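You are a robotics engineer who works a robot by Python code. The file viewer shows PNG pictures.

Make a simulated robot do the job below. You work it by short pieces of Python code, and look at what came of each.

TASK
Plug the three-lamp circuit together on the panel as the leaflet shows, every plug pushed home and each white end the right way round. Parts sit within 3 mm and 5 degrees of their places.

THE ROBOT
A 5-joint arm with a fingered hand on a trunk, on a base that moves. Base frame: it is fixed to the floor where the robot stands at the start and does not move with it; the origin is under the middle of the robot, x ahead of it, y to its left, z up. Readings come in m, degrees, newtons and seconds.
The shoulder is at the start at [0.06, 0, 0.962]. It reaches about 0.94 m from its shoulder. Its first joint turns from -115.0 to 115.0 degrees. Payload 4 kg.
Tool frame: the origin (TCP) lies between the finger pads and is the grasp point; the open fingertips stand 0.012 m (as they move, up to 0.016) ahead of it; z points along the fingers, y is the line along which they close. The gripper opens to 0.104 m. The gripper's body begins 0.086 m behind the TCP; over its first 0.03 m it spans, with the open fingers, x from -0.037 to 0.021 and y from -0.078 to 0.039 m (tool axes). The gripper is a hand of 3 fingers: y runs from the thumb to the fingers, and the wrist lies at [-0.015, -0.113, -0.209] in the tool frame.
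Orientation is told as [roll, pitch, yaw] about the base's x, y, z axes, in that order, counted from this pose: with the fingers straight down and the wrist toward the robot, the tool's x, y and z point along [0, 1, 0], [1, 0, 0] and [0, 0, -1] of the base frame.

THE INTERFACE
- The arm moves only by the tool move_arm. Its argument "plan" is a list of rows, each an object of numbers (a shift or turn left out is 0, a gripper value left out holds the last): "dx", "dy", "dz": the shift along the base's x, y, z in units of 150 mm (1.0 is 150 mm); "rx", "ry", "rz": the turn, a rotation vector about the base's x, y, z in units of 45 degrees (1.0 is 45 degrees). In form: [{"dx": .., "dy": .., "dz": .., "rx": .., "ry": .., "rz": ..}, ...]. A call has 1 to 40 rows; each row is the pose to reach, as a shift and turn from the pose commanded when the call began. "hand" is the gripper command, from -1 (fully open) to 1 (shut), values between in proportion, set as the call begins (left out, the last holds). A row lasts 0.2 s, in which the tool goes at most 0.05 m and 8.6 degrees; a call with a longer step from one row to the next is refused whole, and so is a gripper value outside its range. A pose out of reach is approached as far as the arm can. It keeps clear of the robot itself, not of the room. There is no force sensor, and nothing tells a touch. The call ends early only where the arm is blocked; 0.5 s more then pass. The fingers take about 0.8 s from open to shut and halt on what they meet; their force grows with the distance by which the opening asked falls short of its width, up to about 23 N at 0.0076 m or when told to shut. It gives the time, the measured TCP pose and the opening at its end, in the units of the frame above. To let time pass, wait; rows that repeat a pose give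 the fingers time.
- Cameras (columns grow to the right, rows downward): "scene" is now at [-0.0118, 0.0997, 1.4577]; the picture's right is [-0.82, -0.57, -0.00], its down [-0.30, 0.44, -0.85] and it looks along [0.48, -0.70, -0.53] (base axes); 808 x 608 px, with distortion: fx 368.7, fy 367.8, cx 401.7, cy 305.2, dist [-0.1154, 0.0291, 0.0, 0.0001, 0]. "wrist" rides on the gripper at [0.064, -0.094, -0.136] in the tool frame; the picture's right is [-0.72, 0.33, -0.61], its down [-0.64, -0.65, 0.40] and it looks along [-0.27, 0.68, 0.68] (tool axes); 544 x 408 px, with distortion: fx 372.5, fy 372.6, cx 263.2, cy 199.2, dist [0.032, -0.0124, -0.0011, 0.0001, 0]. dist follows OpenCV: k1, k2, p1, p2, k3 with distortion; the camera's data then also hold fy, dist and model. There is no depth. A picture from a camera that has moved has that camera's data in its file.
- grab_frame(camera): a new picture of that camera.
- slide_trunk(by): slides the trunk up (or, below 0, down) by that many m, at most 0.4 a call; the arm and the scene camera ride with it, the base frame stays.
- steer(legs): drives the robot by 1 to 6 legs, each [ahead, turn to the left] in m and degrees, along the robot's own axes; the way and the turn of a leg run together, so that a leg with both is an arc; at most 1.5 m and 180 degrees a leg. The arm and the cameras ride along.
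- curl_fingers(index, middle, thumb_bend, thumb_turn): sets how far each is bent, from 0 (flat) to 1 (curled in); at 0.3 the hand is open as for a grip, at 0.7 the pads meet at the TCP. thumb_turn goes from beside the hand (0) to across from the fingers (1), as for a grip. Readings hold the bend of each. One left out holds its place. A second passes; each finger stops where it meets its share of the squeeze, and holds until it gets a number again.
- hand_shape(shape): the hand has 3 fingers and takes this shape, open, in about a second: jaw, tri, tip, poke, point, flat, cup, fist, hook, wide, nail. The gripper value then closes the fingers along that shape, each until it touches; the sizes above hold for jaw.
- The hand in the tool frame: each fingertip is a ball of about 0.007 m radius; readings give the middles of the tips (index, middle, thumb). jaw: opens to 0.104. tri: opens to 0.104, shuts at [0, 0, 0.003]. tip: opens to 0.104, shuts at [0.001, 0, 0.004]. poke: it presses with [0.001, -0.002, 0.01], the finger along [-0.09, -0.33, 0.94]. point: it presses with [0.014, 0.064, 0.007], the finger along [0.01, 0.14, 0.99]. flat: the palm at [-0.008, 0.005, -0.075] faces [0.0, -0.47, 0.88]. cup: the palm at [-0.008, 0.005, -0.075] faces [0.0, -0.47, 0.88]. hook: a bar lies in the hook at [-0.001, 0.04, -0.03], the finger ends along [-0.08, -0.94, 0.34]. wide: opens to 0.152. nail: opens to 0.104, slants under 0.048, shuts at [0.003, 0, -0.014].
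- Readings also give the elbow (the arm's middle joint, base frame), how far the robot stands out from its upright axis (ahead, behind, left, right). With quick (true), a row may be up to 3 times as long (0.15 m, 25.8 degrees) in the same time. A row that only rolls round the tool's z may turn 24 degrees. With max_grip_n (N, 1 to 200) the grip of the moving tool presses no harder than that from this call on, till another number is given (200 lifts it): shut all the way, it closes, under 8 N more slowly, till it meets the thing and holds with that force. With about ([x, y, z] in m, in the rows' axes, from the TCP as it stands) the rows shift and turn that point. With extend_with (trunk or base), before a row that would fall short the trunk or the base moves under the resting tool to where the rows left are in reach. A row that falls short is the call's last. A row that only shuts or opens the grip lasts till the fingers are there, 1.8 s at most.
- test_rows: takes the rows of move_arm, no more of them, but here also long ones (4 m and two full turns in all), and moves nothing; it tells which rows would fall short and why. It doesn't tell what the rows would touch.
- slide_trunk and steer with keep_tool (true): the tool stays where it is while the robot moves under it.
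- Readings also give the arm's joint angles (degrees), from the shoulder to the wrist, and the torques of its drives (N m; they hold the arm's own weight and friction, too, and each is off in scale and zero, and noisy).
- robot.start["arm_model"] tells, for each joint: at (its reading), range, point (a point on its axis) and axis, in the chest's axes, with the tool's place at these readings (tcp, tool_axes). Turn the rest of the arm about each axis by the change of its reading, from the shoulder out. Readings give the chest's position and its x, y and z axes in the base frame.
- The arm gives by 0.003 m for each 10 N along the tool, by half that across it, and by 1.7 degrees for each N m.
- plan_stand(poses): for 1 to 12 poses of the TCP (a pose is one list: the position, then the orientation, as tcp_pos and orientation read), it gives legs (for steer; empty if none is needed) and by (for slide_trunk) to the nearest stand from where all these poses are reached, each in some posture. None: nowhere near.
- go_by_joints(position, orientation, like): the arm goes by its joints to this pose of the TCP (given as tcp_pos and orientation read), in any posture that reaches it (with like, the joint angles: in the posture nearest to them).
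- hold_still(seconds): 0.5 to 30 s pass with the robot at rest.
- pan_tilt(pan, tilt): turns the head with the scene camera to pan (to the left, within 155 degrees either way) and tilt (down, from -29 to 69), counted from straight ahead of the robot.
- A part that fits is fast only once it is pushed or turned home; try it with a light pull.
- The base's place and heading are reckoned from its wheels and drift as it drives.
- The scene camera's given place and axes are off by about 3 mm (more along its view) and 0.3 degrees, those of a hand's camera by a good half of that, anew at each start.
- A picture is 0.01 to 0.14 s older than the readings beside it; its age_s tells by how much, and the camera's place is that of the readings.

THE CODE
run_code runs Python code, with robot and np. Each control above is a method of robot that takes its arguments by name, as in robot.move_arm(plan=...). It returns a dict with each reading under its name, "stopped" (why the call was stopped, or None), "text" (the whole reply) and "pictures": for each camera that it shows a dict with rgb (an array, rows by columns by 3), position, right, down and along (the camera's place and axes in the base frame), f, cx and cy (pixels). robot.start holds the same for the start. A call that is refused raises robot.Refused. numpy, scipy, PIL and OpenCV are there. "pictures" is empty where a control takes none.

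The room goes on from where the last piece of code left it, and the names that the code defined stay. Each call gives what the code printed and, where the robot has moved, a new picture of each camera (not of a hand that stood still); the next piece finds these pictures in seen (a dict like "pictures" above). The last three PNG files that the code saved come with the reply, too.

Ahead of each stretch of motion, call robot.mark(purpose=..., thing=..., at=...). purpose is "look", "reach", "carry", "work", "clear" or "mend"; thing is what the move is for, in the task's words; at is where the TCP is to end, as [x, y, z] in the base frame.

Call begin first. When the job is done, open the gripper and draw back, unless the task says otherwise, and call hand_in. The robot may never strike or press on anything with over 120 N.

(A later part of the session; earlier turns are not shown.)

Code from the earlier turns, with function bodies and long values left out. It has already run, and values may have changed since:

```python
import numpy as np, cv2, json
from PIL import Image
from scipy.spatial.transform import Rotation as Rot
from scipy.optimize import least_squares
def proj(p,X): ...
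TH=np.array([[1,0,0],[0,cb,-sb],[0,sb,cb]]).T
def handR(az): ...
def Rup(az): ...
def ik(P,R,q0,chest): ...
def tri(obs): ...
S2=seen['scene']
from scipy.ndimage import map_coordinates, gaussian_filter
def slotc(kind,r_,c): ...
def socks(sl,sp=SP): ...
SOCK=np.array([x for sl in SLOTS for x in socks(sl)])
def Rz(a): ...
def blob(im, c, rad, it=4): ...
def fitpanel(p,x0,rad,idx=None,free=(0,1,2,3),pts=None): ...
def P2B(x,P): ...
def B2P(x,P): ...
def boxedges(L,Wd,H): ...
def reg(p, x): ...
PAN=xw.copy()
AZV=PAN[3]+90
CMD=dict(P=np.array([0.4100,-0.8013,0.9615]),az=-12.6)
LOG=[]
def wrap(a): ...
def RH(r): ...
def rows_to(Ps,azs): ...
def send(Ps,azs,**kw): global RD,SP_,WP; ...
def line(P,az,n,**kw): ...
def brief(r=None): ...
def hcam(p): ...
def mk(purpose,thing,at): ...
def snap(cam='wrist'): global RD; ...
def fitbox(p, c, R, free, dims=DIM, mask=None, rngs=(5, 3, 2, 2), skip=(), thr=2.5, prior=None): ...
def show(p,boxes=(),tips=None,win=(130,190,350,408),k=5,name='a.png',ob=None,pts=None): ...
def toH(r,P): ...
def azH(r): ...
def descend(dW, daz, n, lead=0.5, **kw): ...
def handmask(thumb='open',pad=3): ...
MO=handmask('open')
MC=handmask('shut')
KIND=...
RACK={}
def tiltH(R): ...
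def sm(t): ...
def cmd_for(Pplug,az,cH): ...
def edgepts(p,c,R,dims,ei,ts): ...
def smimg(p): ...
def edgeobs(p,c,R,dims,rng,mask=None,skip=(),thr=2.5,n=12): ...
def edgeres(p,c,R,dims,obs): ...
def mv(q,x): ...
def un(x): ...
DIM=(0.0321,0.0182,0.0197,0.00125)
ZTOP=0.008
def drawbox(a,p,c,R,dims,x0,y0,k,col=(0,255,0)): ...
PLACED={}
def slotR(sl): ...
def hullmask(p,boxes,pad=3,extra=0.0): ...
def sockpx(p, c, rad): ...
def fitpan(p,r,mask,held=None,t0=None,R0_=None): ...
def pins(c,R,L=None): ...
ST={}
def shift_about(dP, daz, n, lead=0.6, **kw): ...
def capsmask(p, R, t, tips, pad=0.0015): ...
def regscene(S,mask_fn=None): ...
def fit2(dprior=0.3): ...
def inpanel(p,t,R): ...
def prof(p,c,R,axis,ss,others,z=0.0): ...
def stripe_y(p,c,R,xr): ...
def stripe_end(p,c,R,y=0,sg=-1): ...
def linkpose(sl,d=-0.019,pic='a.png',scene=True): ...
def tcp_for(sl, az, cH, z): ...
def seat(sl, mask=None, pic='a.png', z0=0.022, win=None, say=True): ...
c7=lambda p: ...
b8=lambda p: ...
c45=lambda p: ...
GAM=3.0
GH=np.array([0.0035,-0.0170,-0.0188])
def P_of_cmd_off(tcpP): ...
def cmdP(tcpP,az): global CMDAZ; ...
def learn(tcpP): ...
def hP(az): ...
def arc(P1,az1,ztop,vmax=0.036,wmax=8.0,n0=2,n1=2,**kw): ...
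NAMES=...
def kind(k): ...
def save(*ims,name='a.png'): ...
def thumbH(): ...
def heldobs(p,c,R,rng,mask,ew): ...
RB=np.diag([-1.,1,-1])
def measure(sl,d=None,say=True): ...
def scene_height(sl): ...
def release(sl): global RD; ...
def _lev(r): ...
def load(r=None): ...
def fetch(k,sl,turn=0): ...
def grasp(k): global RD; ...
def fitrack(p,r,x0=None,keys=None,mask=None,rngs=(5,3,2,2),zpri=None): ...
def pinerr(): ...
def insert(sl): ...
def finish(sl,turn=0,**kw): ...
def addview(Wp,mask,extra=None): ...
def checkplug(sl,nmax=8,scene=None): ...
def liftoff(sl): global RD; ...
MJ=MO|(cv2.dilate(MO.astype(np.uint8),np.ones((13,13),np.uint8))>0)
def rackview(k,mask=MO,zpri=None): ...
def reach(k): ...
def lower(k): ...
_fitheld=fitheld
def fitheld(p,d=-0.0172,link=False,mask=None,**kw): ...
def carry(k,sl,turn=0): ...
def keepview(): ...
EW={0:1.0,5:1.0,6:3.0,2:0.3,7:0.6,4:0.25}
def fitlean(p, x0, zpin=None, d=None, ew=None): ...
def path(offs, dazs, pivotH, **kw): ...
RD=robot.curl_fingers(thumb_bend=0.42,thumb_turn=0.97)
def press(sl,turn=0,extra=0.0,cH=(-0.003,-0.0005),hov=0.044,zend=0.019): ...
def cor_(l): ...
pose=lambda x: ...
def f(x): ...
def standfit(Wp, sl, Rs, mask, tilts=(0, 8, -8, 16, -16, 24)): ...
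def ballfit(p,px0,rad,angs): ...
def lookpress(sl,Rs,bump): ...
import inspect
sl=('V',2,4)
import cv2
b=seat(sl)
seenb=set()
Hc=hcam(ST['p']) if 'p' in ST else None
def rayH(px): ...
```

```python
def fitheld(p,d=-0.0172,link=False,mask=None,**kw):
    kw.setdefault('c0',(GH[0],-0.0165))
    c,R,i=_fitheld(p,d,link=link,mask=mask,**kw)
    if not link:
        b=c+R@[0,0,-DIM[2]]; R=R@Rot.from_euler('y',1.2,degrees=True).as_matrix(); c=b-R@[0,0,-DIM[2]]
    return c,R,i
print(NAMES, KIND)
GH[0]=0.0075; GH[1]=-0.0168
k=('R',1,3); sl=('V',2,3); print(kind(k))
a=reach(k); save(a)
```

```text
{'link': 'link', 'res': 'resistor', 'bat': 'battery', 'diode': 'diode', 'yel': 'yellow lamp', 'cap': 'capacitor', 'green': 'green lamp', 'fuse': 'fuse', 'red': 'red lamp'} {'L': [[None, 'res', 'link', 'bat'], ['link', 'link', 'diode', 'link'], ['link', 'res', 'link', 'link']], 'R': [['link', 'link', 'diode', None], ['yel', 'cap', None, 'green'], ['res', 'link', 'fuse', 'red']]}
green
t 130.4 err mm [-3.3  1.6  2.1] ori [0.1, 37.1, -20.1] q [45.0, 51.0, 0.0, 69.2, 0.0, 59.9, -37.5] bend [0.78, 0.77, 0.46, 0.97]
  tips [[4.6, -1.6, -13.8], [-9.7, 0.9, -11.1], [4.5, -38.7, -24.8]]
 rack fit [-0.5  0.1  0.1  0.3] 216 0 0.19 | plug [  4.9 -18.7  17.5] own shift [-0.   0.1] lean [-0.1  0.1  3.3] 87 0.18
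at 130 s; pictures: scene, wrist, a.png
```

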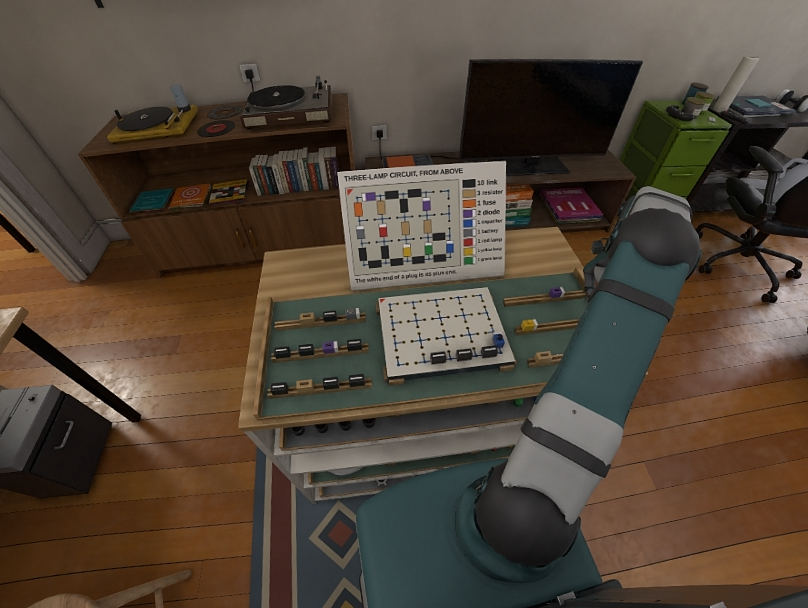

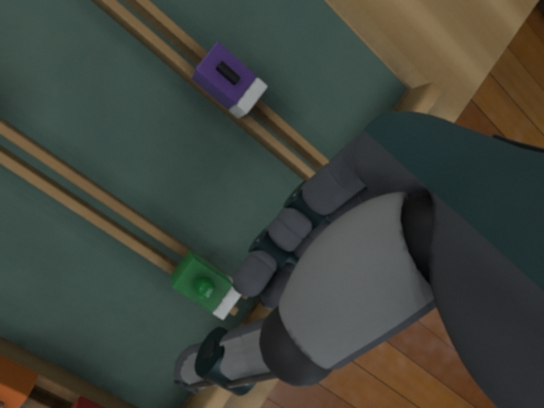

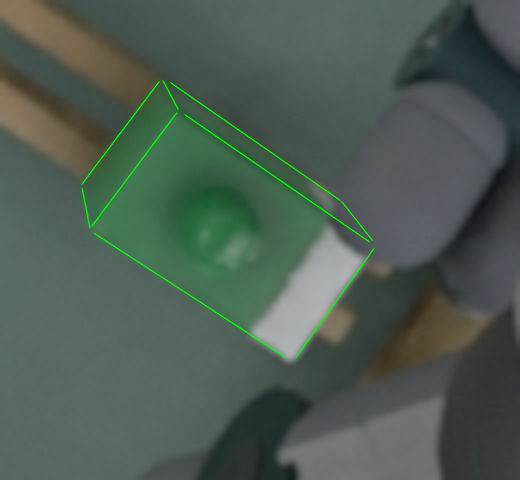

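```python
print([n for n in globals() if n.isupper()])
Wp=inpanel(ST['p'],ST['t'],ST['R']); print(Wp['position'])
im=cv2.resize(np.ascontiguousarray(Wp['rgb']),None,fx=2.2,fy=2.2,interpolation=cv2.INTER_CUBIC); im=np.clip(im*1.5,0,255).astype(np.uint8)
def drawline(im,W,A,B,c,k):
    q=proj(W,np.linspace(A,B,30)); cv2.polylines(im,[((q+.5)*k).astype(np.int32)],False,c,1)
for u,z,c in ((0.400,-0.022,(255,0,0)),(0.400,0.0,(255,255,0)),(0.41,-0.022,(0,255,255))):
    drawline(im,Wp,np.array([u,-0.08,z]),np.array([u,0.14,z]),c,2.2)
save(im)
```

```text
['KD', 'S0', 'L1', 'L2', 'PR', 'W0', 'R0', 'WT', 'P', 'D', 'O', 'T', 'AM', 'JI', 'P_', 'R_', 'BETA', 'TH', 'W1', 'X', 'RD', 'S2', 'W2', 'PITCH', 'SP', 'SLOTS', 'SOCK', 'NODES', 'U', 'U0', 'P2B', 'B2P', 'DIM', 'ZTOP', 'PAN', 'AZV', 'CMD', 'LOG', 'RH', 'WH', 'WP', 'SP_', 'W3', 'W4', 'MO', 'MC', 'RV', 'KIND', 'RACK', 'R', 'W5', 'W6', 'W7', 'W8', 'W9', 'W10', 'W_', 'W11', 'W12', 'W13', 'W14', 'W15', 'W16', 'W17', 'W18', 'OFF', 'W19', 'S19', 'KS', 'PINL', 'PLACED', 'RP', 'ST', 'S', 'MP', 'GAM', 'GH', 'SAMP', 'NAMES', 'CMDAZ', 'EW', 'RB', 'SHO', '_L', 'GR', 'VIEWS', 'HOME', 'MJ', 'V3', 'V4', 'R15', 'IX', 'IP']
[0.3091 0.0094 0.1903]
at 130 s; pictures: a.png
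```

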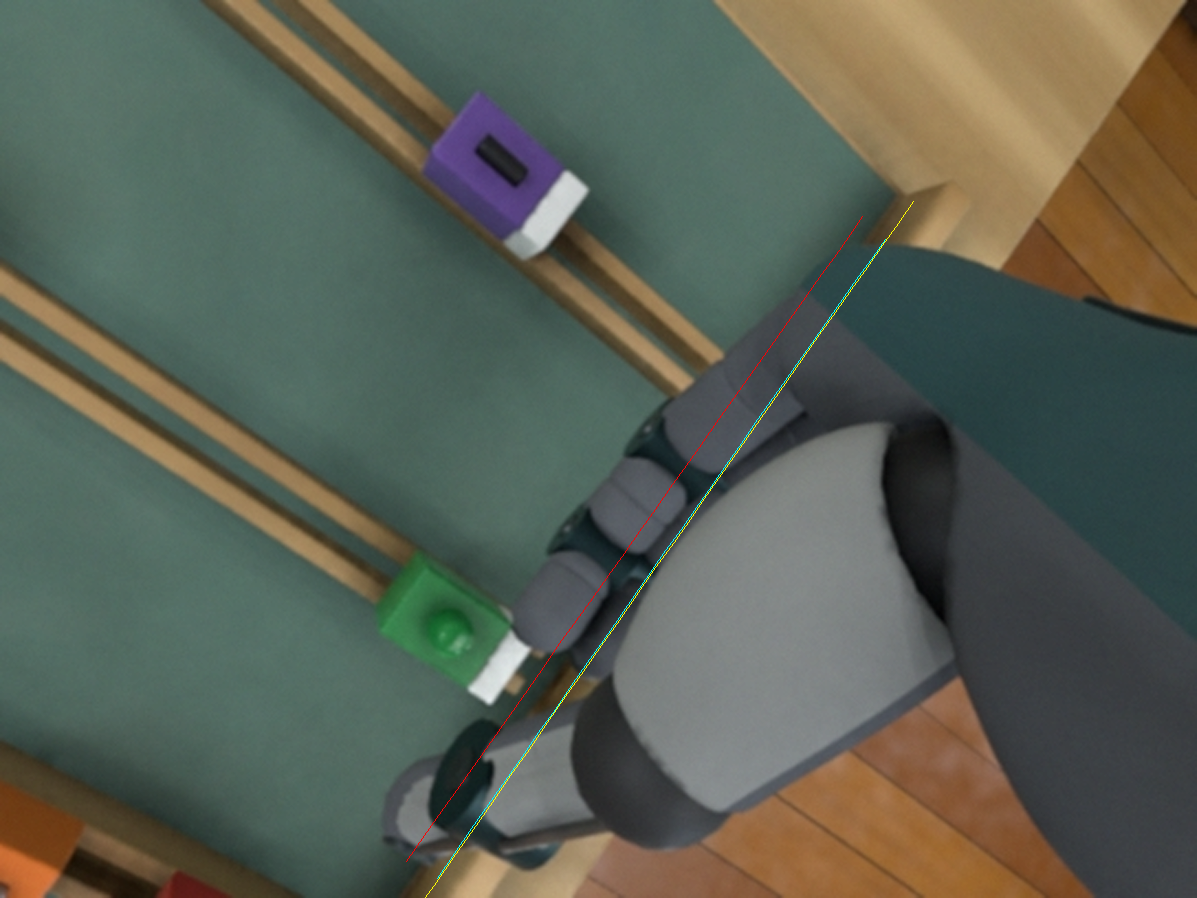

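```python
def ray(W,px):
    K=np.array([[W['f'],0,W['cx']],[0,W.get('fy',W['f']),W['cy']],[0,0,1]])
    n=cv2.undistortPointsIter(np.array([[px]],float),K,np.array(W['dist']),None,None,(cv2.TERM_CRITERIA_COUNT,50,0))[0,0]
    return np.array(W['right'])*n[0]+np.array(W['down'])*n[1]+np.array(W['along'])
def onz(W,px,z):
    d=ray(W,px); return W['position']+d*(z-W['position'][2])/d[2]
crop=lambda im,x0,y0,x1,y1,k:cv2.resize(np.ascontiguousarray(im[y0:y1,x0:x1]),None,fx=k,fy=k,interpolation=cv2.INTER_CUBIC)
for z in (-0.018,-0.022,-0.026,-0.03):
    print(z,[(onz(Wp,np.array(q)/2.2-.5,z)*1000).round(1).tolist() for q in ((897,192),(866,238),(532,700),(400,885))])
for z in (0,0.004,0.008,0.012): print(z,[(onz(Wp,np.array(q)/2.2-.5,z)*1000).round(1).tolist() for q in ((947,183),(905,243),(974,204))])
Sx=seen['scene']
print(ZTOP)
save(np.clip(crop(Wp['rgb'],370,50,470,150,8)*1.3,0,255).astype(np.uint8),crop(S2['rgb'],540,240,680,400,6))
```

```text
-0.018 [[402.5, 150.5, -18.0], [402.9, 133.6, -18.0], [401.0, -27.6, -18.0], [400.6, -84.1, -18.0]]
-0.022 [[404.3, 153.2, -22.0], [404.7, 136.0, -22.0], [402.8, -28.3, -22.0], [402.3, -85.9, -22.0]]
-0.026 [[406.1, 156.0, -26.0], [406.5, 138.4, -26.0], [404.6, -29.0, -26.0], [404.1, -87.7, -26.0]]
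-0.03 [[407.9, 158.7, -30.0], [408.3, 140.8, -30.0], [406.3, -29.7, -30.0], [405.8, -89.5, -30.0]]
0 [[404.9, 150.7, 0.0], [404.9, 129.8, 0.0], [415.2, 152.2, 0.0]]
0.004 [[402.9, 147.7, 4.0], [402.9, 127.2, 4.0], [413.0, 149.2, 4.0]]
0.008 [[400.9, 144.7, 8.0], [400.9, 124.7, 8.0], [410.8, 146.2, 8.0]]
0.012 [[398.8, 141.8, 12.0], [398.9, 122.2, 12.0], [408.5, 143.2, 12.0]]
0.008
at 130 s; pictures: a.png
```

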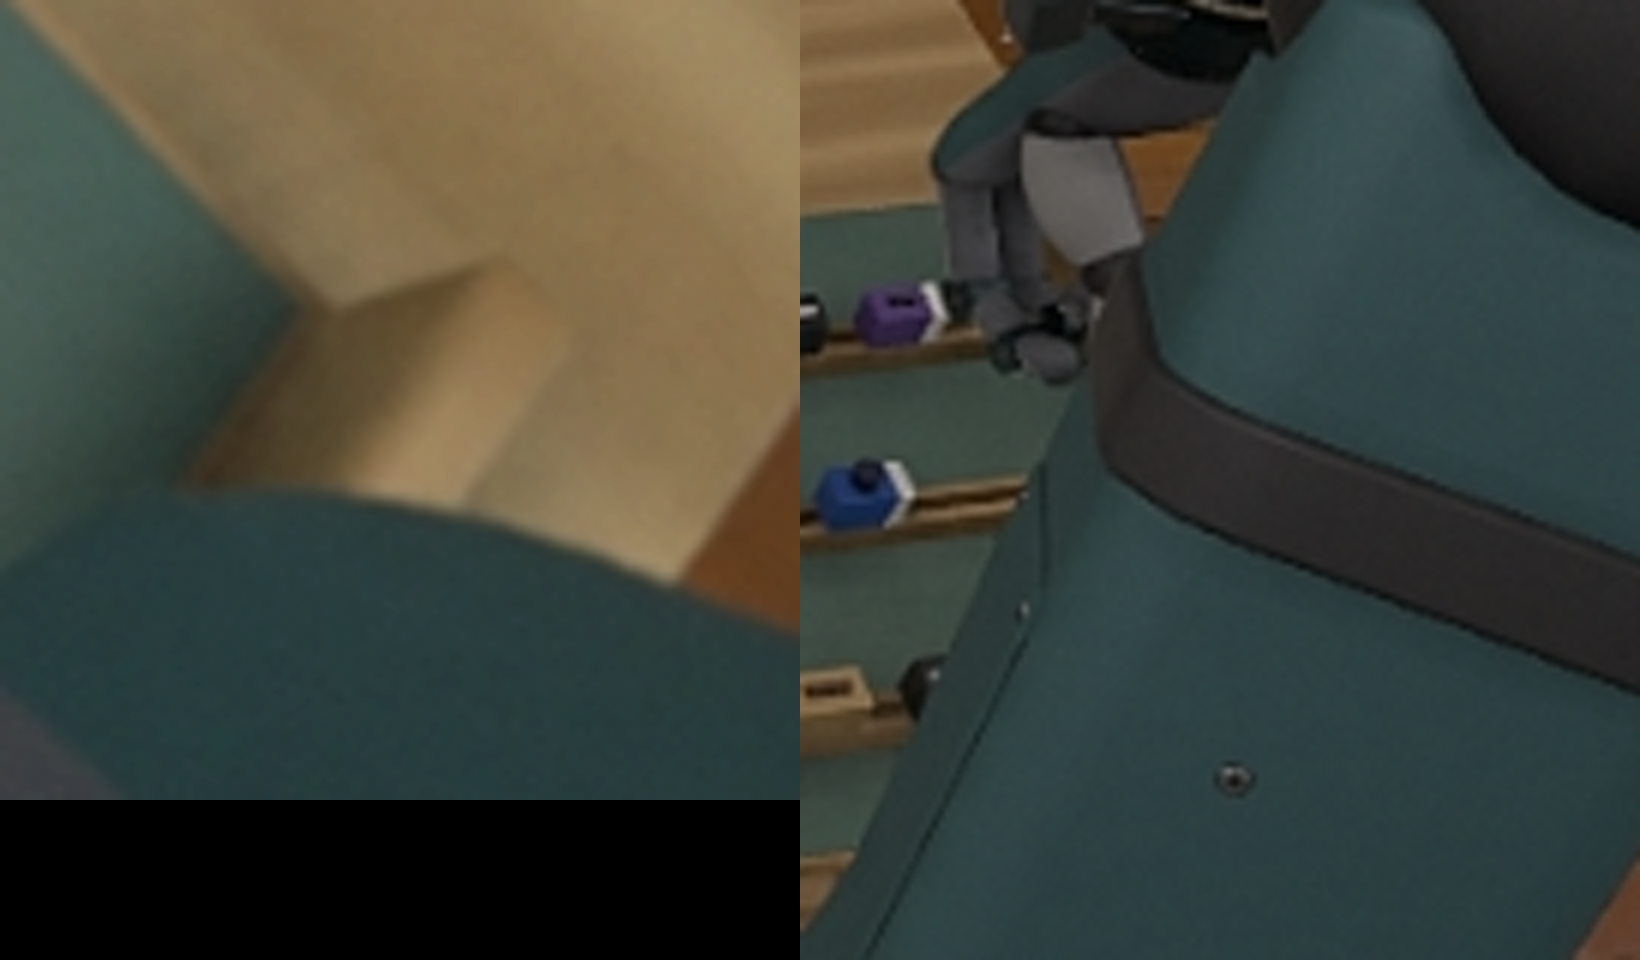

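```python
GH[0]=0.007
b=lower(k); save(b)
```

```text
t 131.7 err mm [-4.4  1.3  0.3] ori [0.2, 37.2, -20.1] q [45.3, 54.3, 0.0, 69.3, 0.0, 56.5, -37.8] bend [0.78, 0.77, 0.41, 0.97]
  tips [[4.6, -1.6, -13.8], [-9.7, 0.9, -11.1], [4.2, -41.0, -26.0]]
 rack fit [-0.6 -1.6  1.7  0.1] 218 0 0.17 | due [  7.7 -17.7 -19. ] seen [  6.5 -17.7 -18.9] lean [-0.3 -4.1  2.9] load [ 1. -2.]
Traceback (most recent call last):
  File "code97", line 2, in <module>
    b=lower(k); save(b)
  File "code64", line 30, in lower
    return show(hcam(p),[b3[:2]],win=(165,245,285,365),k=4,name=None)
  File "code18", line 21, in show
    x0,y0,x1,y1=win; a=crop(p['rgb'],x0,y0,x1,y1,k,None)
                       ~~~~^^^^^^^^^^^^^^^^^^^^^^^^^^^^^
TypeError: <lambda>() takes 6 positional arguments but 7 were given
at 132 s; pictures: scene, wrist
```

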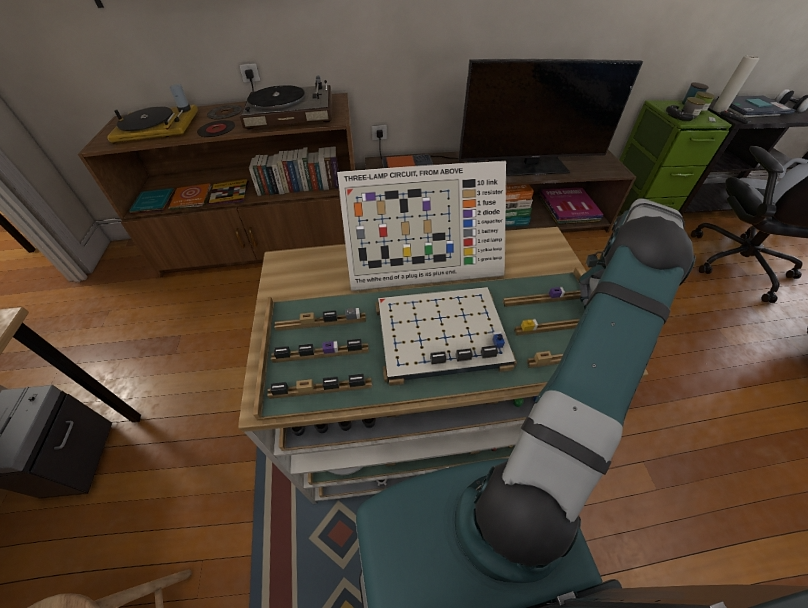

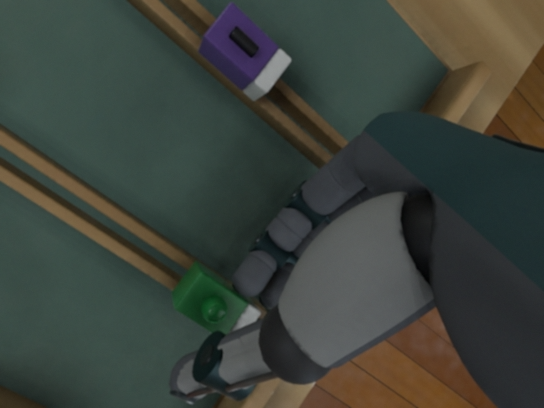

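```python
def crop(im,x0,y0,x1,y1,k,name=None):
    a=cv2.resize(np.ascontiguousarray(im[y0:y1,x0:x1]),None,fx=k,fy=k,interpolation=cv2.INTER_CUBIC)
    if name: Image.fromarray(a).save(name)
    return a
b=show(hcam(ST['p']),[ST['seen'][:2]],win=(160,245,280,365),k=4,name=None)
c=grasp(k); save(b,c)
```

```text
t 133.0 err mm [-2.7  1.4  1.8] ori [0.0, 37.1, -20.1] q [45.3, 54.3, 0.0, 69.3, 0.0, 56.5, -37.8] bend [0.78, 0.77, 0.54, 0.98]
  tips [[5.0, -1.3, -12.9], [-10.7, 1.5, -10.9], [3.0, -33.3, -19.3]]
 in rack: held [  7.6 -16.8 -18.9] lean [ 0.5 -1.6  1. ] [-0.0, -0.0, 0.0, -0.2, -0.5, 0.1]
at 133 s; pictures: scene, wrist, a.png
```

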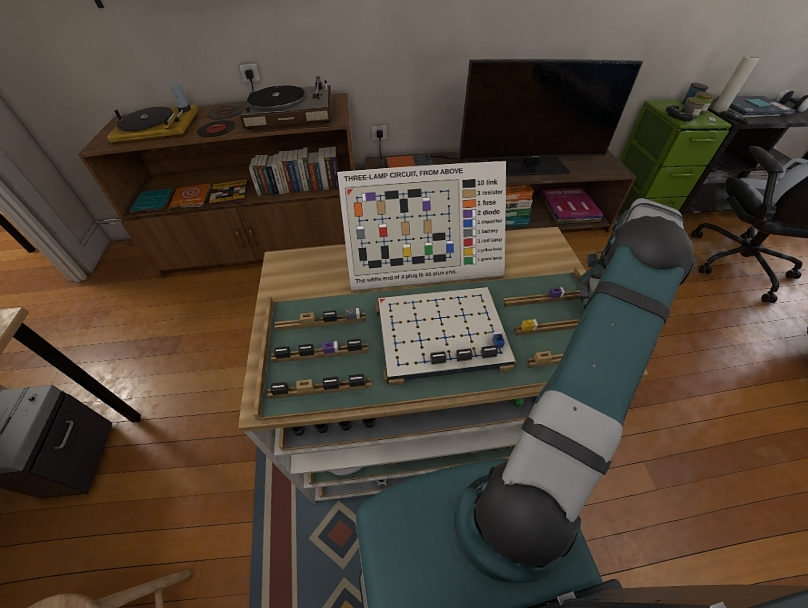

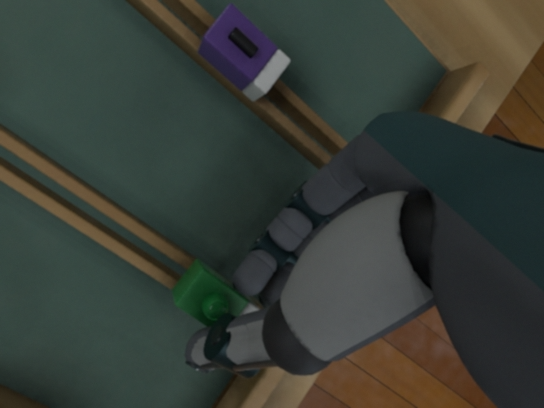

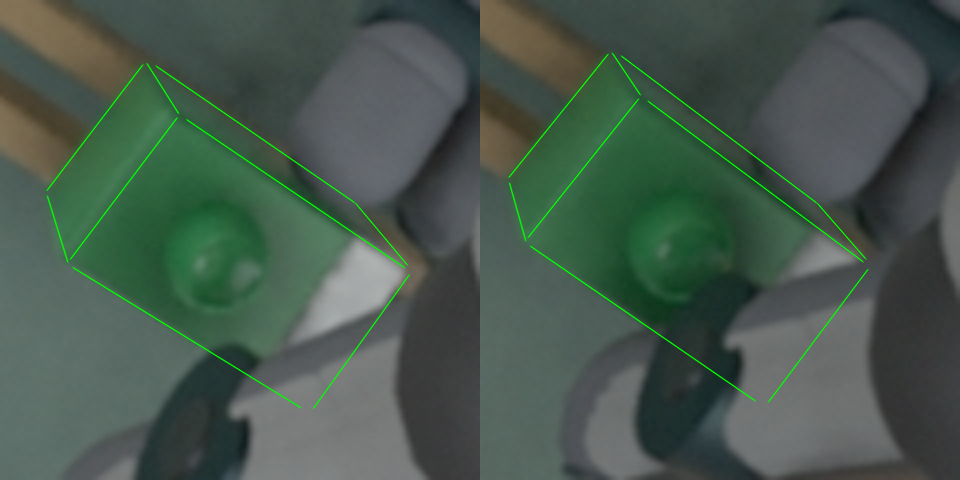

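```python
ST['d']=ST['due'][2]+0.002
carry(k,sl,90); a=measure(sl); learn(ST['tcpP']); keepview(); save(a)
print(checkplug(('V',2,4)))
```

```text
t 137.1 err mm [-4.3  1.5  1.5] ori [0.0, 37.0, 69.0] q [6.3, 22.7, 0.0, 122.1, 0.0, 35.2, -88.0] bend [0.77, 0.76, 0.55, 0.98]
  tips [[5.2, -1.2, -11.7], [-10.7, 1.5, -10.9], [4.3, -31.4, -18.4]]
 held [  7.  -15.3 -16.9] lean [ 6.  -3.5 -1.4] [0.3, 0.1, 0.1, -1.2, 1.5, -0.4] | panel 12 0.05
 top [-1.6  0.  34.3] pins [ 1.4 -2.   4.8] yaw -5.5 tcpP [ 40.7 -48.9  17.3] tq [ -0.09 -12.39  -5.29   0.37]
{'gap': np.float64(1.2), 'sd': np.float64(0.8), 'xy': [-0.5, -0.9], 'turn': [-0.4, -1.1, 0.4], 'views': 2}
at 137 s; pictures: scene, wrist, a.png
```

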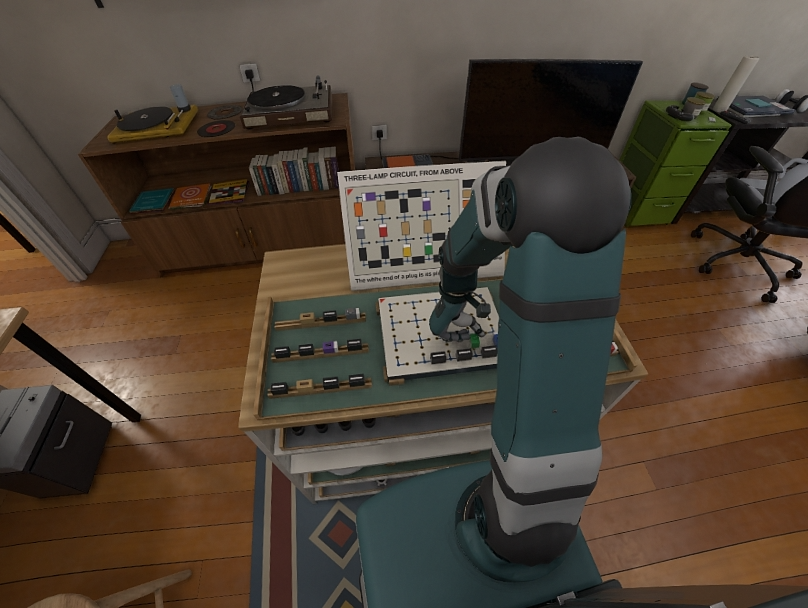

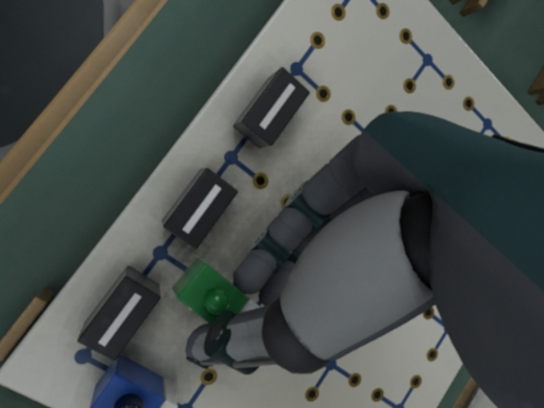

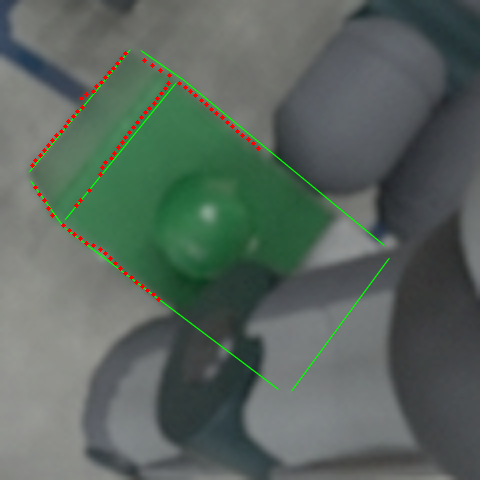

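```python
p=ST['p']; Hc=hcam(p)
E=boxedges(*DIM[:3]); print({ei:((E[ei][0]*1000).round(0).tolist(),(E[ei][1]*1000).round(0).tolist()) for ei in EW})
a0=show(Hc,[],win=(165,250,265,335),k=8,name=None); a1=show(Hc,[ST['hb'][:2]],win=(165,250,265,335),k=8,name=None,ob=ST['hb'][2]['ob'])
save(a0,a1); print(ST['hb'][2]['per'])
for d in (-0.0189,-0.0169,-0.0149):
    hb=fitheld(p,d=d); print(d,(hb[0]*1000).round(1),tiltH(hb[1]),hb[2]['per'],hb[2]['sc'],(pins(*hb[:2]).mean(0)*1000).round(1))
```

```text
{0: ([-16.0, -9.0, 0.0], [16.0, -9.0, 0.0]), 5: ([-16.0, -9.0, -20.0], [-16.0, 9.0, -20.0]), 6: ([-16.0, -9.0, 0.0], [-16.0, -9.0, -20.0]), 2: ([-16.0, 9.0, 0.0], [16.0, 9.0, 0.0]), 7: ([-16.0, 9.0, 0.0], [-16.0, 9.0, -20.0]), 4: ([-16.0, -9.0, 0.0], [-16.0, 9.0, 0.0])}
{0: 0.3, 5: 0.1, 6: 0.1, 2: -1.2, 7: 1.5, 4: -0.4}
-0.0189 [  7.5 -14.9 -18.9] [ 6.  -3.5 -1.4] {0: 0.3, 5: 0.1, 6: 0.1, 2: -1.6, 7: 1.3, 4: -0.5} 951 [  9.3 -18.   10.6]
-0.0169 [  8.2 -15.3 -16.9] [ 4.7  1.3 -0.8] {0: 0.2, 5: 0.0, 6: 0.1, 2: -0.2, 7: 1.4, 4: 0.1} 991 [  7.6 -17.8  12.7]
-0.0149 [  6.4 -15.7 -14.9] [ 5.9 -3.8 -1.5] {0: 0.3, 5: 0.1, 6: 0.1, 2: -0.6, 7: 1.0, 4: -0.4} 1022 [  8.4 -18.8  14.6]
at 137 s; pictures: a.png
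```

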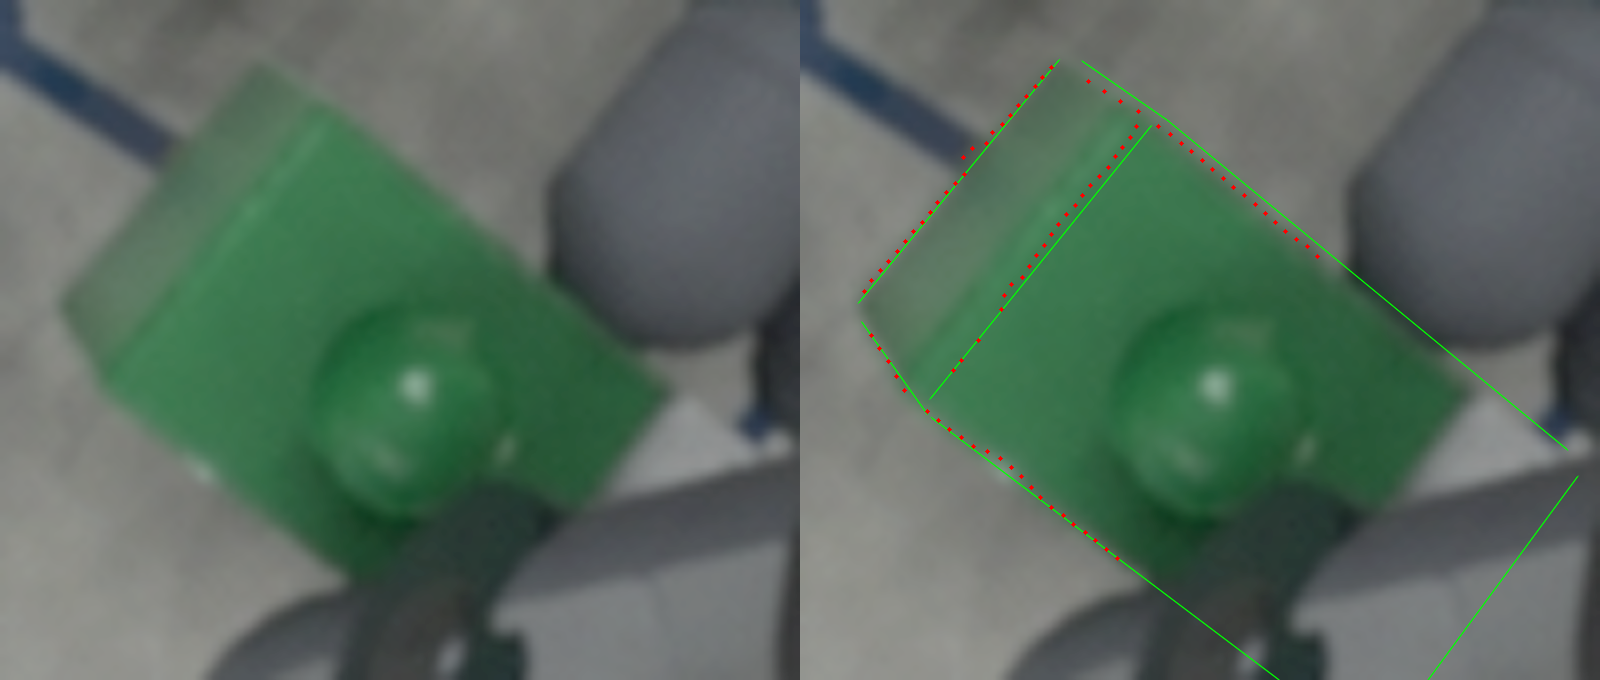

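```python
def scan(p,q,nn,rng,thr=3,hw=.6):
    # strongest colour edge along the normals nn through the points q
    im=smimg(p); ss=np.arange(-rng,rng+.01,.25); d=nn[:,::-1]*[1,-1]
    pts=q[:,None,None,:]+ss[None,None,:,None]*nn[:,None,None,:]+np.array([-1,0,1.])[None,:,None,None]*d[:,None,None,:]
    S=lambda P:np.stack([map_coordinates(im[...,ch],[P[...,1],P[...,0]],order=1) for ch in range(3)],-1).mean(1)
    n4=nn[:,None,None,:]; G=np.linalg.norm(S(pts+n4*hw)-S(pts-n4*hw),axis=-1); out=[]
    for j,g in enumerate(G):
        pk=np.where((g[1:-1]>=g[:-2])&(g[1:-1]>=g[2:])&(g[1:-1]>thr))[0]+1
        if not len(pk): continue
        i=pk[np.argmax((g*np.exp(-.5*(ss/(rng*1.2))**2))[pk])]; lo=max(i-4,0); hi=min(i+5,len(ss)); w=np.clip(g[lo:hi]-.75*g[i],0,None)
        out.append((j,q[j]+nn[j]*(w@ss[lo:hi])/w.sum(),nn[j],g[i]))
    return out
def ringpts(p,C,r,ang):
    v=C-p['position']; D=np.linalg.norm(v); v=v/D; a=np.cross(v,p['down']); a/=np.linalg.norm(a); b=np.cross(v,a)
    return C-v*r*r/D+r*np.sqrt(1-r*r/D/D)*(np.cos(ang)[:,None]*a+np.sin(ang)[:,None]*b)
def featpts(p,c,R,f,idx=None):
    if f[0]=='line': X=np.linspace(f[1],f[2],f[3])@R.T+c
    else: X=ringpts(p,c+R@f[1],f[2],np.linspace(0,2*np.pi,f[3],endpoint=False))
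    return proj(p,X if idx is None else X[idx])
def featobs(p,c,R,f,rng,mask,thr=3):
    q=featpts(p,c,R,f)
    if f[0]=='line': d=q[-1]-q[0]; d/=np.linalg.norm(d); nn=np.tile([-d[1],d[0]],(len(q),1))
    else: nn=q-q.mean(0); nn/=np.linalg.norm(nn,axis=1)[:,None]
    return [o for o in scan(p,q,nn,rng,thr) if not mask[int(round(o[1][1])),int(round(o[1][0]))]]
def featres(p,c,R,f,ob):
    if not ob: return np.zeros(0)
    return ((featpts(p,c,R,f,[o[0] for o in ob])-[o[1] for o in ob])*[o[2] for o in ob]).sum(1)
cR=np.array([0.3662,-0.0201,0.008]); b=fitbox(Wp,cR,np.eye(3),(0,1,5),dims=DIM,mask=MO,rngs=(3,2,2),skip=(3,)); cR,RR=b[:2]; print(cR,b[2]['x'])
x=np.array([-3,0,5.5,10.])
FL=lambda x:[('ring',np.array([x[0],x[1],4.0])*1e-3,x[2]*1e-3,36),('line',np.array([x[3],-7.5,0])*1e-3,np.array([x[3],7.5,0])*1e-3,16)]
for rng in (4,2.5,2):
    obs=[featobs(Wp,cR,RR,f,rng,MO) for f in FL(x)]
    o=least_squares(lambda x:np.concatenate([featres(Wp,cR,RR,f,ob) for f,ob in zip(FL(x),obs)]),x,loss='soft_l1',f_scale=.3); x=o.x
print(x,np.median(abs(o.fun)),[len(o_) for o_ in obs])
save(show(Wp,[(cR,RR)],win=(165,245,255,325),k=8,name=None,ob=[(0,0,o_[1]) for ob in obs for o_ in ob]))
```

```text
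[ 0.3662 -0.02    0.008 ] [ 0.      0.0001  0.      0.      0.     -0.2222]
[-4.2476  0.5364  4.828   9.0883] 0.17510597024582486 [34, 15]
at 137 s; pictures: a.png
```

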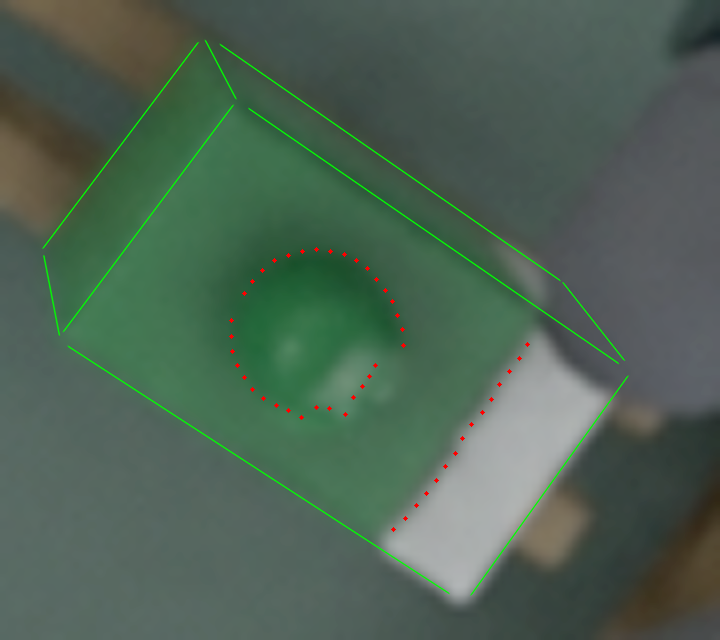

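```python
POLAR={'green','yel','red','cap','bat','diode'}; XW=0.00905
def refine(p,hb,d,mask=None,yawp=.03):
    # refit with the edge of the white band in place of the rounded top edge
    Hc=hcam(p); mask=MC if mask is None else mask; f=('line',np.array([XW,-7.5e-3,0]),np.array([XW,7.5e-3,0]),24)
    def pose(x): return np.array([x[0]*1e-3,x[1]*1e-3,d]),RB@Rz(x[4])@Rot.from_euler('xy',[-x[2],-x[3]],degrees=True).as_matrix()
    tl=tiltH(hb[1]); x=np.array([hb[0][0]*1e3,hb[0][1]*1e3,0,0,tl[2]])
    x=least_squares(lambda x:np.r_[(pose(x)[0]-hb[0])[:2]*1e3,(pose(x)[1]-hb[1]).ravel()*30],x).x
    ew={k:v for k,v in EW.items() if k!=4}
    for rng in (4,2.5,2):
        c,R=pose(x); ob=heldobs(Hc,c,R,min(rng,2.5),mask,ew); im=Hc['rgb'].astype(float); ow=[]
        sg=np.sign((proj(Hc,c+R@[.012,0,0])[0]-proj(Hc,c)[0])@featobs(Hc,c,R,f,rng,np.zeros_like(mask),0)[0][2])
        for o in featobs(Hc,c,R,f,rng,mask,6):
            w,b_=[im[tuple(np.round(o[1]+s*sg*o[2]*2.5).astype(int)[::-1])] for s in (1,-1)]
            if w.min()>b_.min()+8 and w.min()>.8*w.max() and w.mean()>70: ow.append(o)
        def fr(x):
            c,R=pose(x); return np.r_[edgeres(Hc,c,R,DIM,ob),featres(Hc,c,R,f,ow)*1.2,(x[3]+1)*.1,(x[2]-2)*.03,(x[4]-2)*yawp]
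        x=least_squares(fr,x,loss='soft_l1',f_scale=.4).x
    c,R=pose(x); e=edgeres(Hc,c,R,DIM,ob); ew_=featres(Hc,c,R,f,ow)
    per={ei:round(float(np.mean([v/o[5] for o,v in zip(ob,e) if o[0]==ei])),1) for ei in EW if any(o[0]==ei for o in ob)}; per['w']=(len(ow),round(float(ew_.std()),2) if ow else None)
    return c,R,dict(n=len(ob),med=round(float(np.median(abs(e))),2),ob=ob+[(9,0,o[1]) for o in ow],e=e,per=per,nw=len(ow))
hb=refine(ST['gp'],fitheld(ST['gp'],d=-0.0189),-0.0189); print('rack',(hb[0]*1000).round(1),tiltH(hb[1]),hb[2]['per'])
a0=show(hcam(ST['gp']),[hb[:2]],win=(165,250,265,335),k=8,name=None,ob=hb[2]['ob'])
for d in (-0.0189,-0.0149,-0.0169):
    hb=refine(p,fitheld(p,d=d),d); print(d,(hb[0]*1000).round(1),tiltH(hb[1]),hb[2]['per'],(pins(*hb[:2]).mean(0)*1000).round(1))
a1=show(Hc,[hb[:2]],win=(165,250,265,335),k=8,name=None,ob=hb[2]['ob']); save(a0,a1)
```

```text
rack [  8.1 -16.8 -18.9] [ 0.5 -0.2  1.2] {0: -0.0, 5: -0.0, 6: -0.0, 2: -0.2, 7: -0.1, 'w': (7, 0.47)}
-0.0189 [  9.6 -14.9 -18.9] [ 5.9  4.1 -0.8] {0: 0.1, 5: 0.1, 6: -0.2, 2: -1.6, 7: 0.9, 'w': (7, 0.05)} [  7.5 -18.   10.6]
-0.0149 [  7.6 -15.7 -14.9] [ 6.1  0.4 -1.3] {0: 0.1, 5: 0.1, 6: -0.1, 2: -0.7, 7: 1.3, 'w': (8, 0.08)} [  7.4 -18.9  14.6]
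-0.0169 [  8.6 -15.3 -16.9] [ 5.8  2.4 -1. ] {0: 0.1, 5: 0.1, 6: -0.1, 2: -1.2, 7: 0.1, 'w': (7, 0.05)} [  7.4 -18.3  12.6]
at 137 s; pictures: a.png
```

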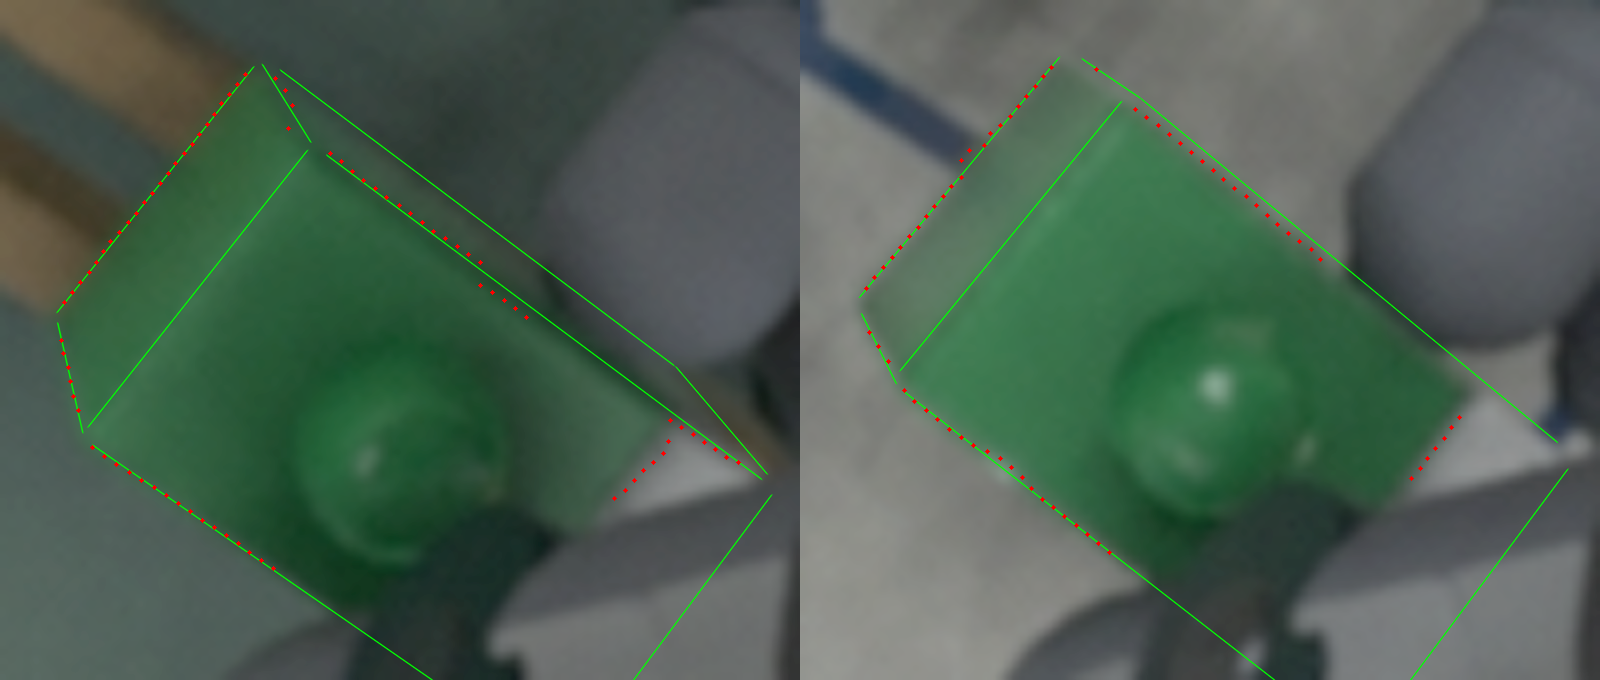

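```python
def measure(sl,d=None,say=True):
    d=ST['d'] if d is None else d
    p,_=snap(); hb=fitheld(p,d=d,link=ST['kind']=='link')
    if ST['kind'] in POLAR:
        h2=refine(p,hb,d)
        if h2[2]['nw']>=3: hb=h2
        else: print(' white band not seen')
    t,R,i=fitpan(p,RD,MC,hb[:2])
    cP=R.T@(hb[0]-t); RP=R.T@hb[1]; pn=pins(cP,RP); sk=np.array(socks(sl))
    if (pn[1]-pn[0])@(sk[1]-sk[0])<0: sk=sk[::-1]
    e=pn-sk; a=pn[1]-pn[0]; b=sk[1]-sk[0]; yaw=wrap(np.degrees(np.arctan2(a[1],a[0])-np.arctan2(b[1],b[0])))
    ST.update(p=p,hb=hb,t=t,R=R,cP=cP,RP=RP,e=e,yaw=yaw,sl=sl,top=cP-slotc(*sl),tcpP=R.T@(-t),pinfo=i)
    if say:
        print(' held',(hb[0]*1000).round(1),'lean',tiltH(hb[1]),list(hb[2]['per'].values()),'| panel',i['n'],i['rms'])
        print(' top',(ST['top']*1000).round(1),'pins',(e.mean(0)*1000).round(1),'yaw',round(yaw,1),'tcpP',(ST['tcpP']*1000).round(1),'tq',np.array(RD['joint torques'])[[0,1,3,5]])
    ST['img']=show(hcam(p),[hb[:2]],win=(165,245,285,365),k=4,name=None,ob=hb[2]['ob'],pts=SOCK[i['ok']]@R.T+t)
    return ST['img']
def fitok():
    tl=tiltH(ST['hb'][1]); per=ST['hb'][2]['per']
    return abs(tl[0])<10 and abs(tl[1])<6 and all(abs(per.get(j,9))<.7 for j in (0,5,6)) and ST['pinfo']['n']>=4 and ST['pinfo']['rms']<.25
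def insert(sl):
    assert fitok(),'fit'
    e=pinerr(); nm=NAMES[ST['kind']]
    if np.hypot(*e[:2])>0.0025 or abs(ST['yaw'])>3 or e[2]<0.0012:
        shift_about([-e[0],-e[1],0.0028-e[2]],-ST['yaw'],2,lead=1); save(measure(sl)); e=pinerr()
        assert fitok() and np.hypot(*e[:2])<0.0025 and abs(ST['yaw'])<3,'fit after the correction'
    lean=(ST['top']-ST['e'].mean(0))*[1,1,0]; daz=-ST['yaw']
    v=handR(CMD['az'])@ST['hb'][0]; base=CMD['P']+v-Rz(daz)@v; M=Rz(PAN[3]); lat=-e*[1,1,0]
    mk('work',nm+' into its sockets',P2B(PAN,ST['tcpP']+lat+[0,0,-0.0042-e[2]]))
    Ps=[base+M@(lat-lean*s_+[0,0,z-e[2]]) for z,s_ in (((e[2]+0.001)/2+0.0005,0),(0.0005,0),(-0.0022,0),(-0.0042,0.55))]
    send(Ps,[CMD['az']+daz]*4)
    measure(sl,say=False)
    im=measure(sl,d=-(0.0270-ST['tcpP'][2])); print(' load',load().round(0))
    return im
ST['d']=-0.0162
measure(sl)
a=insert(sl); save(a)
```

```text
held [  8.2 -15.4 -16.2] lean [ 6.   1.6 -1. ] [0.1, 0.1, -0.1, -1.0, 1.6, (8, 0.1)] | panel 12 0.04
 top [-1.6 -1.2 33.5] pins [ 1.6 -0.6  4. ] yaw -5.1 tcpP [ 40.7 -48.9  17.3] tq [ -0.09 -12.39  -5.29   0.37]
 held [  8.3 -15.5 -16.2] lean [ 4.7  1.8 -0.9] [0.1, -0.0, 0.1, 0.1, 1.3, (8, 0.14)] | panel 9 0.1
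 top [-3.2  0.  32.7] pins [-0.7  1.   3.2] yaw 0.3 tcpP [ 38.2 -49.1  16.5] tq [  0.29 -13.19  -4.84   0.36]
 held [  8.1 -16.  -17.1] lean [ 3.3 -0.  -1. ] [0.0, 0.0, -0.1, -0.3, 0.9, (7, 0.17)] | panel 9 0.04
 top [-1.8 -0.  27. ] pins [-0.1  0.  -2.7] yaw -0.0 tcpP [ 39.  -49.1   9.9] tq [  0.96 -11.07  -4.14   0.28]
 load [1. 0.]
at 139 s; pictures: scene, wrist, a.png
```

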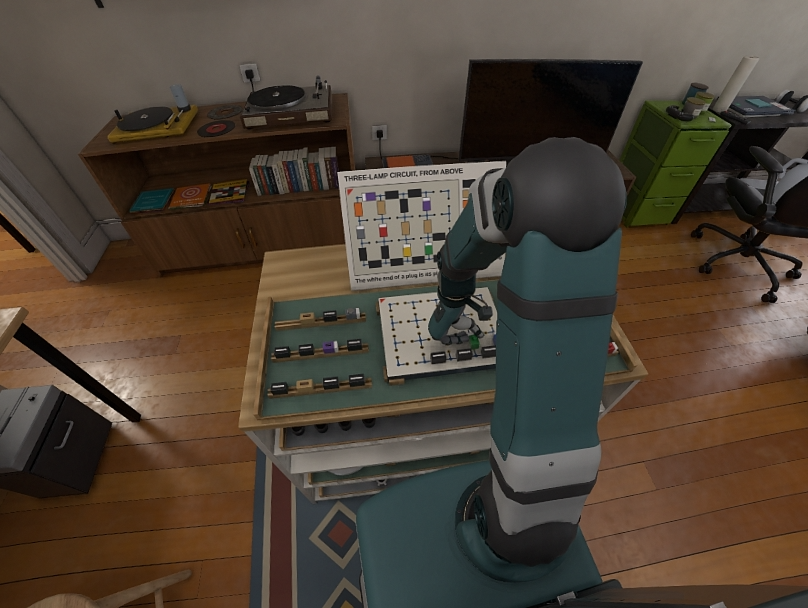

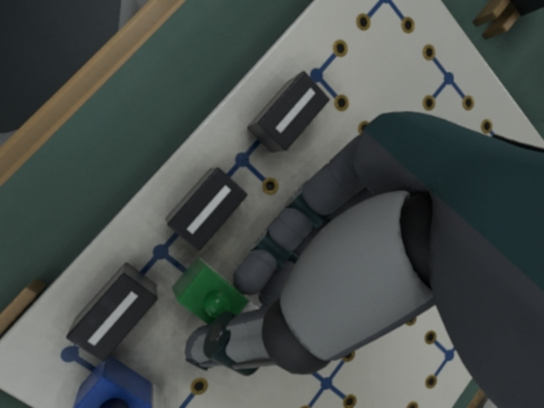

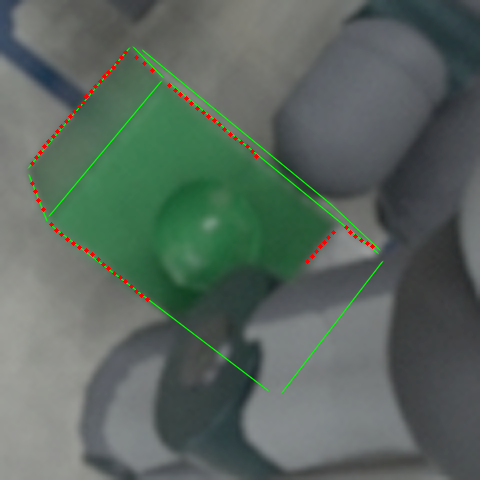

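```python
b=release(sl); save(b)
assert np.abs(ST['stand'][0]-slotc(*sl))[:2].max()<0.003, 'stand'
def overbulb(sl,turn=90,cH=(-0.0063,-0.0008),hov=0.050):
    global RD
    az=AZV+turn; g=np.r_[(slotc(*sl)-hP(az)@np.r_[cH,0])[:2],hov]
    mk('reach','the '+NAMES[PLACED[sl]]+', to press it home',P2B(PAN,g))
    t0=ST['tcpP']; W=lambda P:CMD['P']+Rz(PAN[3])@(P-t0); a0=CMD['az']
    send([W(np.r_[(t0+(g-t0)*u)[:2],t0[2]+(g[2]-t0[2])*w]) for u,w in ((0.1,.65),(.6,1),(1,1))],[a0+(az-a0)*u for u in(.1,.6,1)])
    RD=robot.curl_fingers(index=0.72,middle=0.72,thumb_bend=0.42,thumb_turn=0.97); brief()
    p,_=snap(); t,R,i=fitpan(p,RD,MJ); Wp=inpanel(p,t,R); tips=np.array(RD['fingertips'])@TH; tp=(tips-t)@R-slotc(*sl)
    ST.update(p=p,t=t,R=R,tcpP=R.T@(-t),Wp=Wp,tp=tp); print(' tips over slot',(tp*1000).round(1).tolist(),'tcpP',(ST['tcpP']*1000).round(1),i['n'],i['rms'])
    return show(Wp,[ST['stand'][:2]],win=(170,205,300,335),k=4,name=None)
c=overbulb(sl); save(b,c)
```

```text
stands: top [-0.2  0.2 27. ] turns [-0.8  0.5 -0.2] pins [ 0.2 -0.1 -2.7] 0.24 tcpP [ 37.  -49.2  32.9]
t 143.2 err mm [-2.9  0.8  1.9] ori [-0.1, 37.1, 73.1] q [8.5, 16.6, 0.0, 124.5, 0.0, 38.8, -94.3] bend [0.72, 0.72, 0.49, 0.97]
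  tips [[6.4, -0.8, 1.6], [-10.3, 0.7, 1.8], [5.1, -38.0, -24.9]]
 tips over slot [[0.4, -12.2, 47.5], [-1.1, 4.5, 47.4], [37.5, -11.1, 74.1]] tcpP [ 56.5 -62.8  49.2] 5 0.04
at 143 s; pictures: scene, wrist, a.png
```

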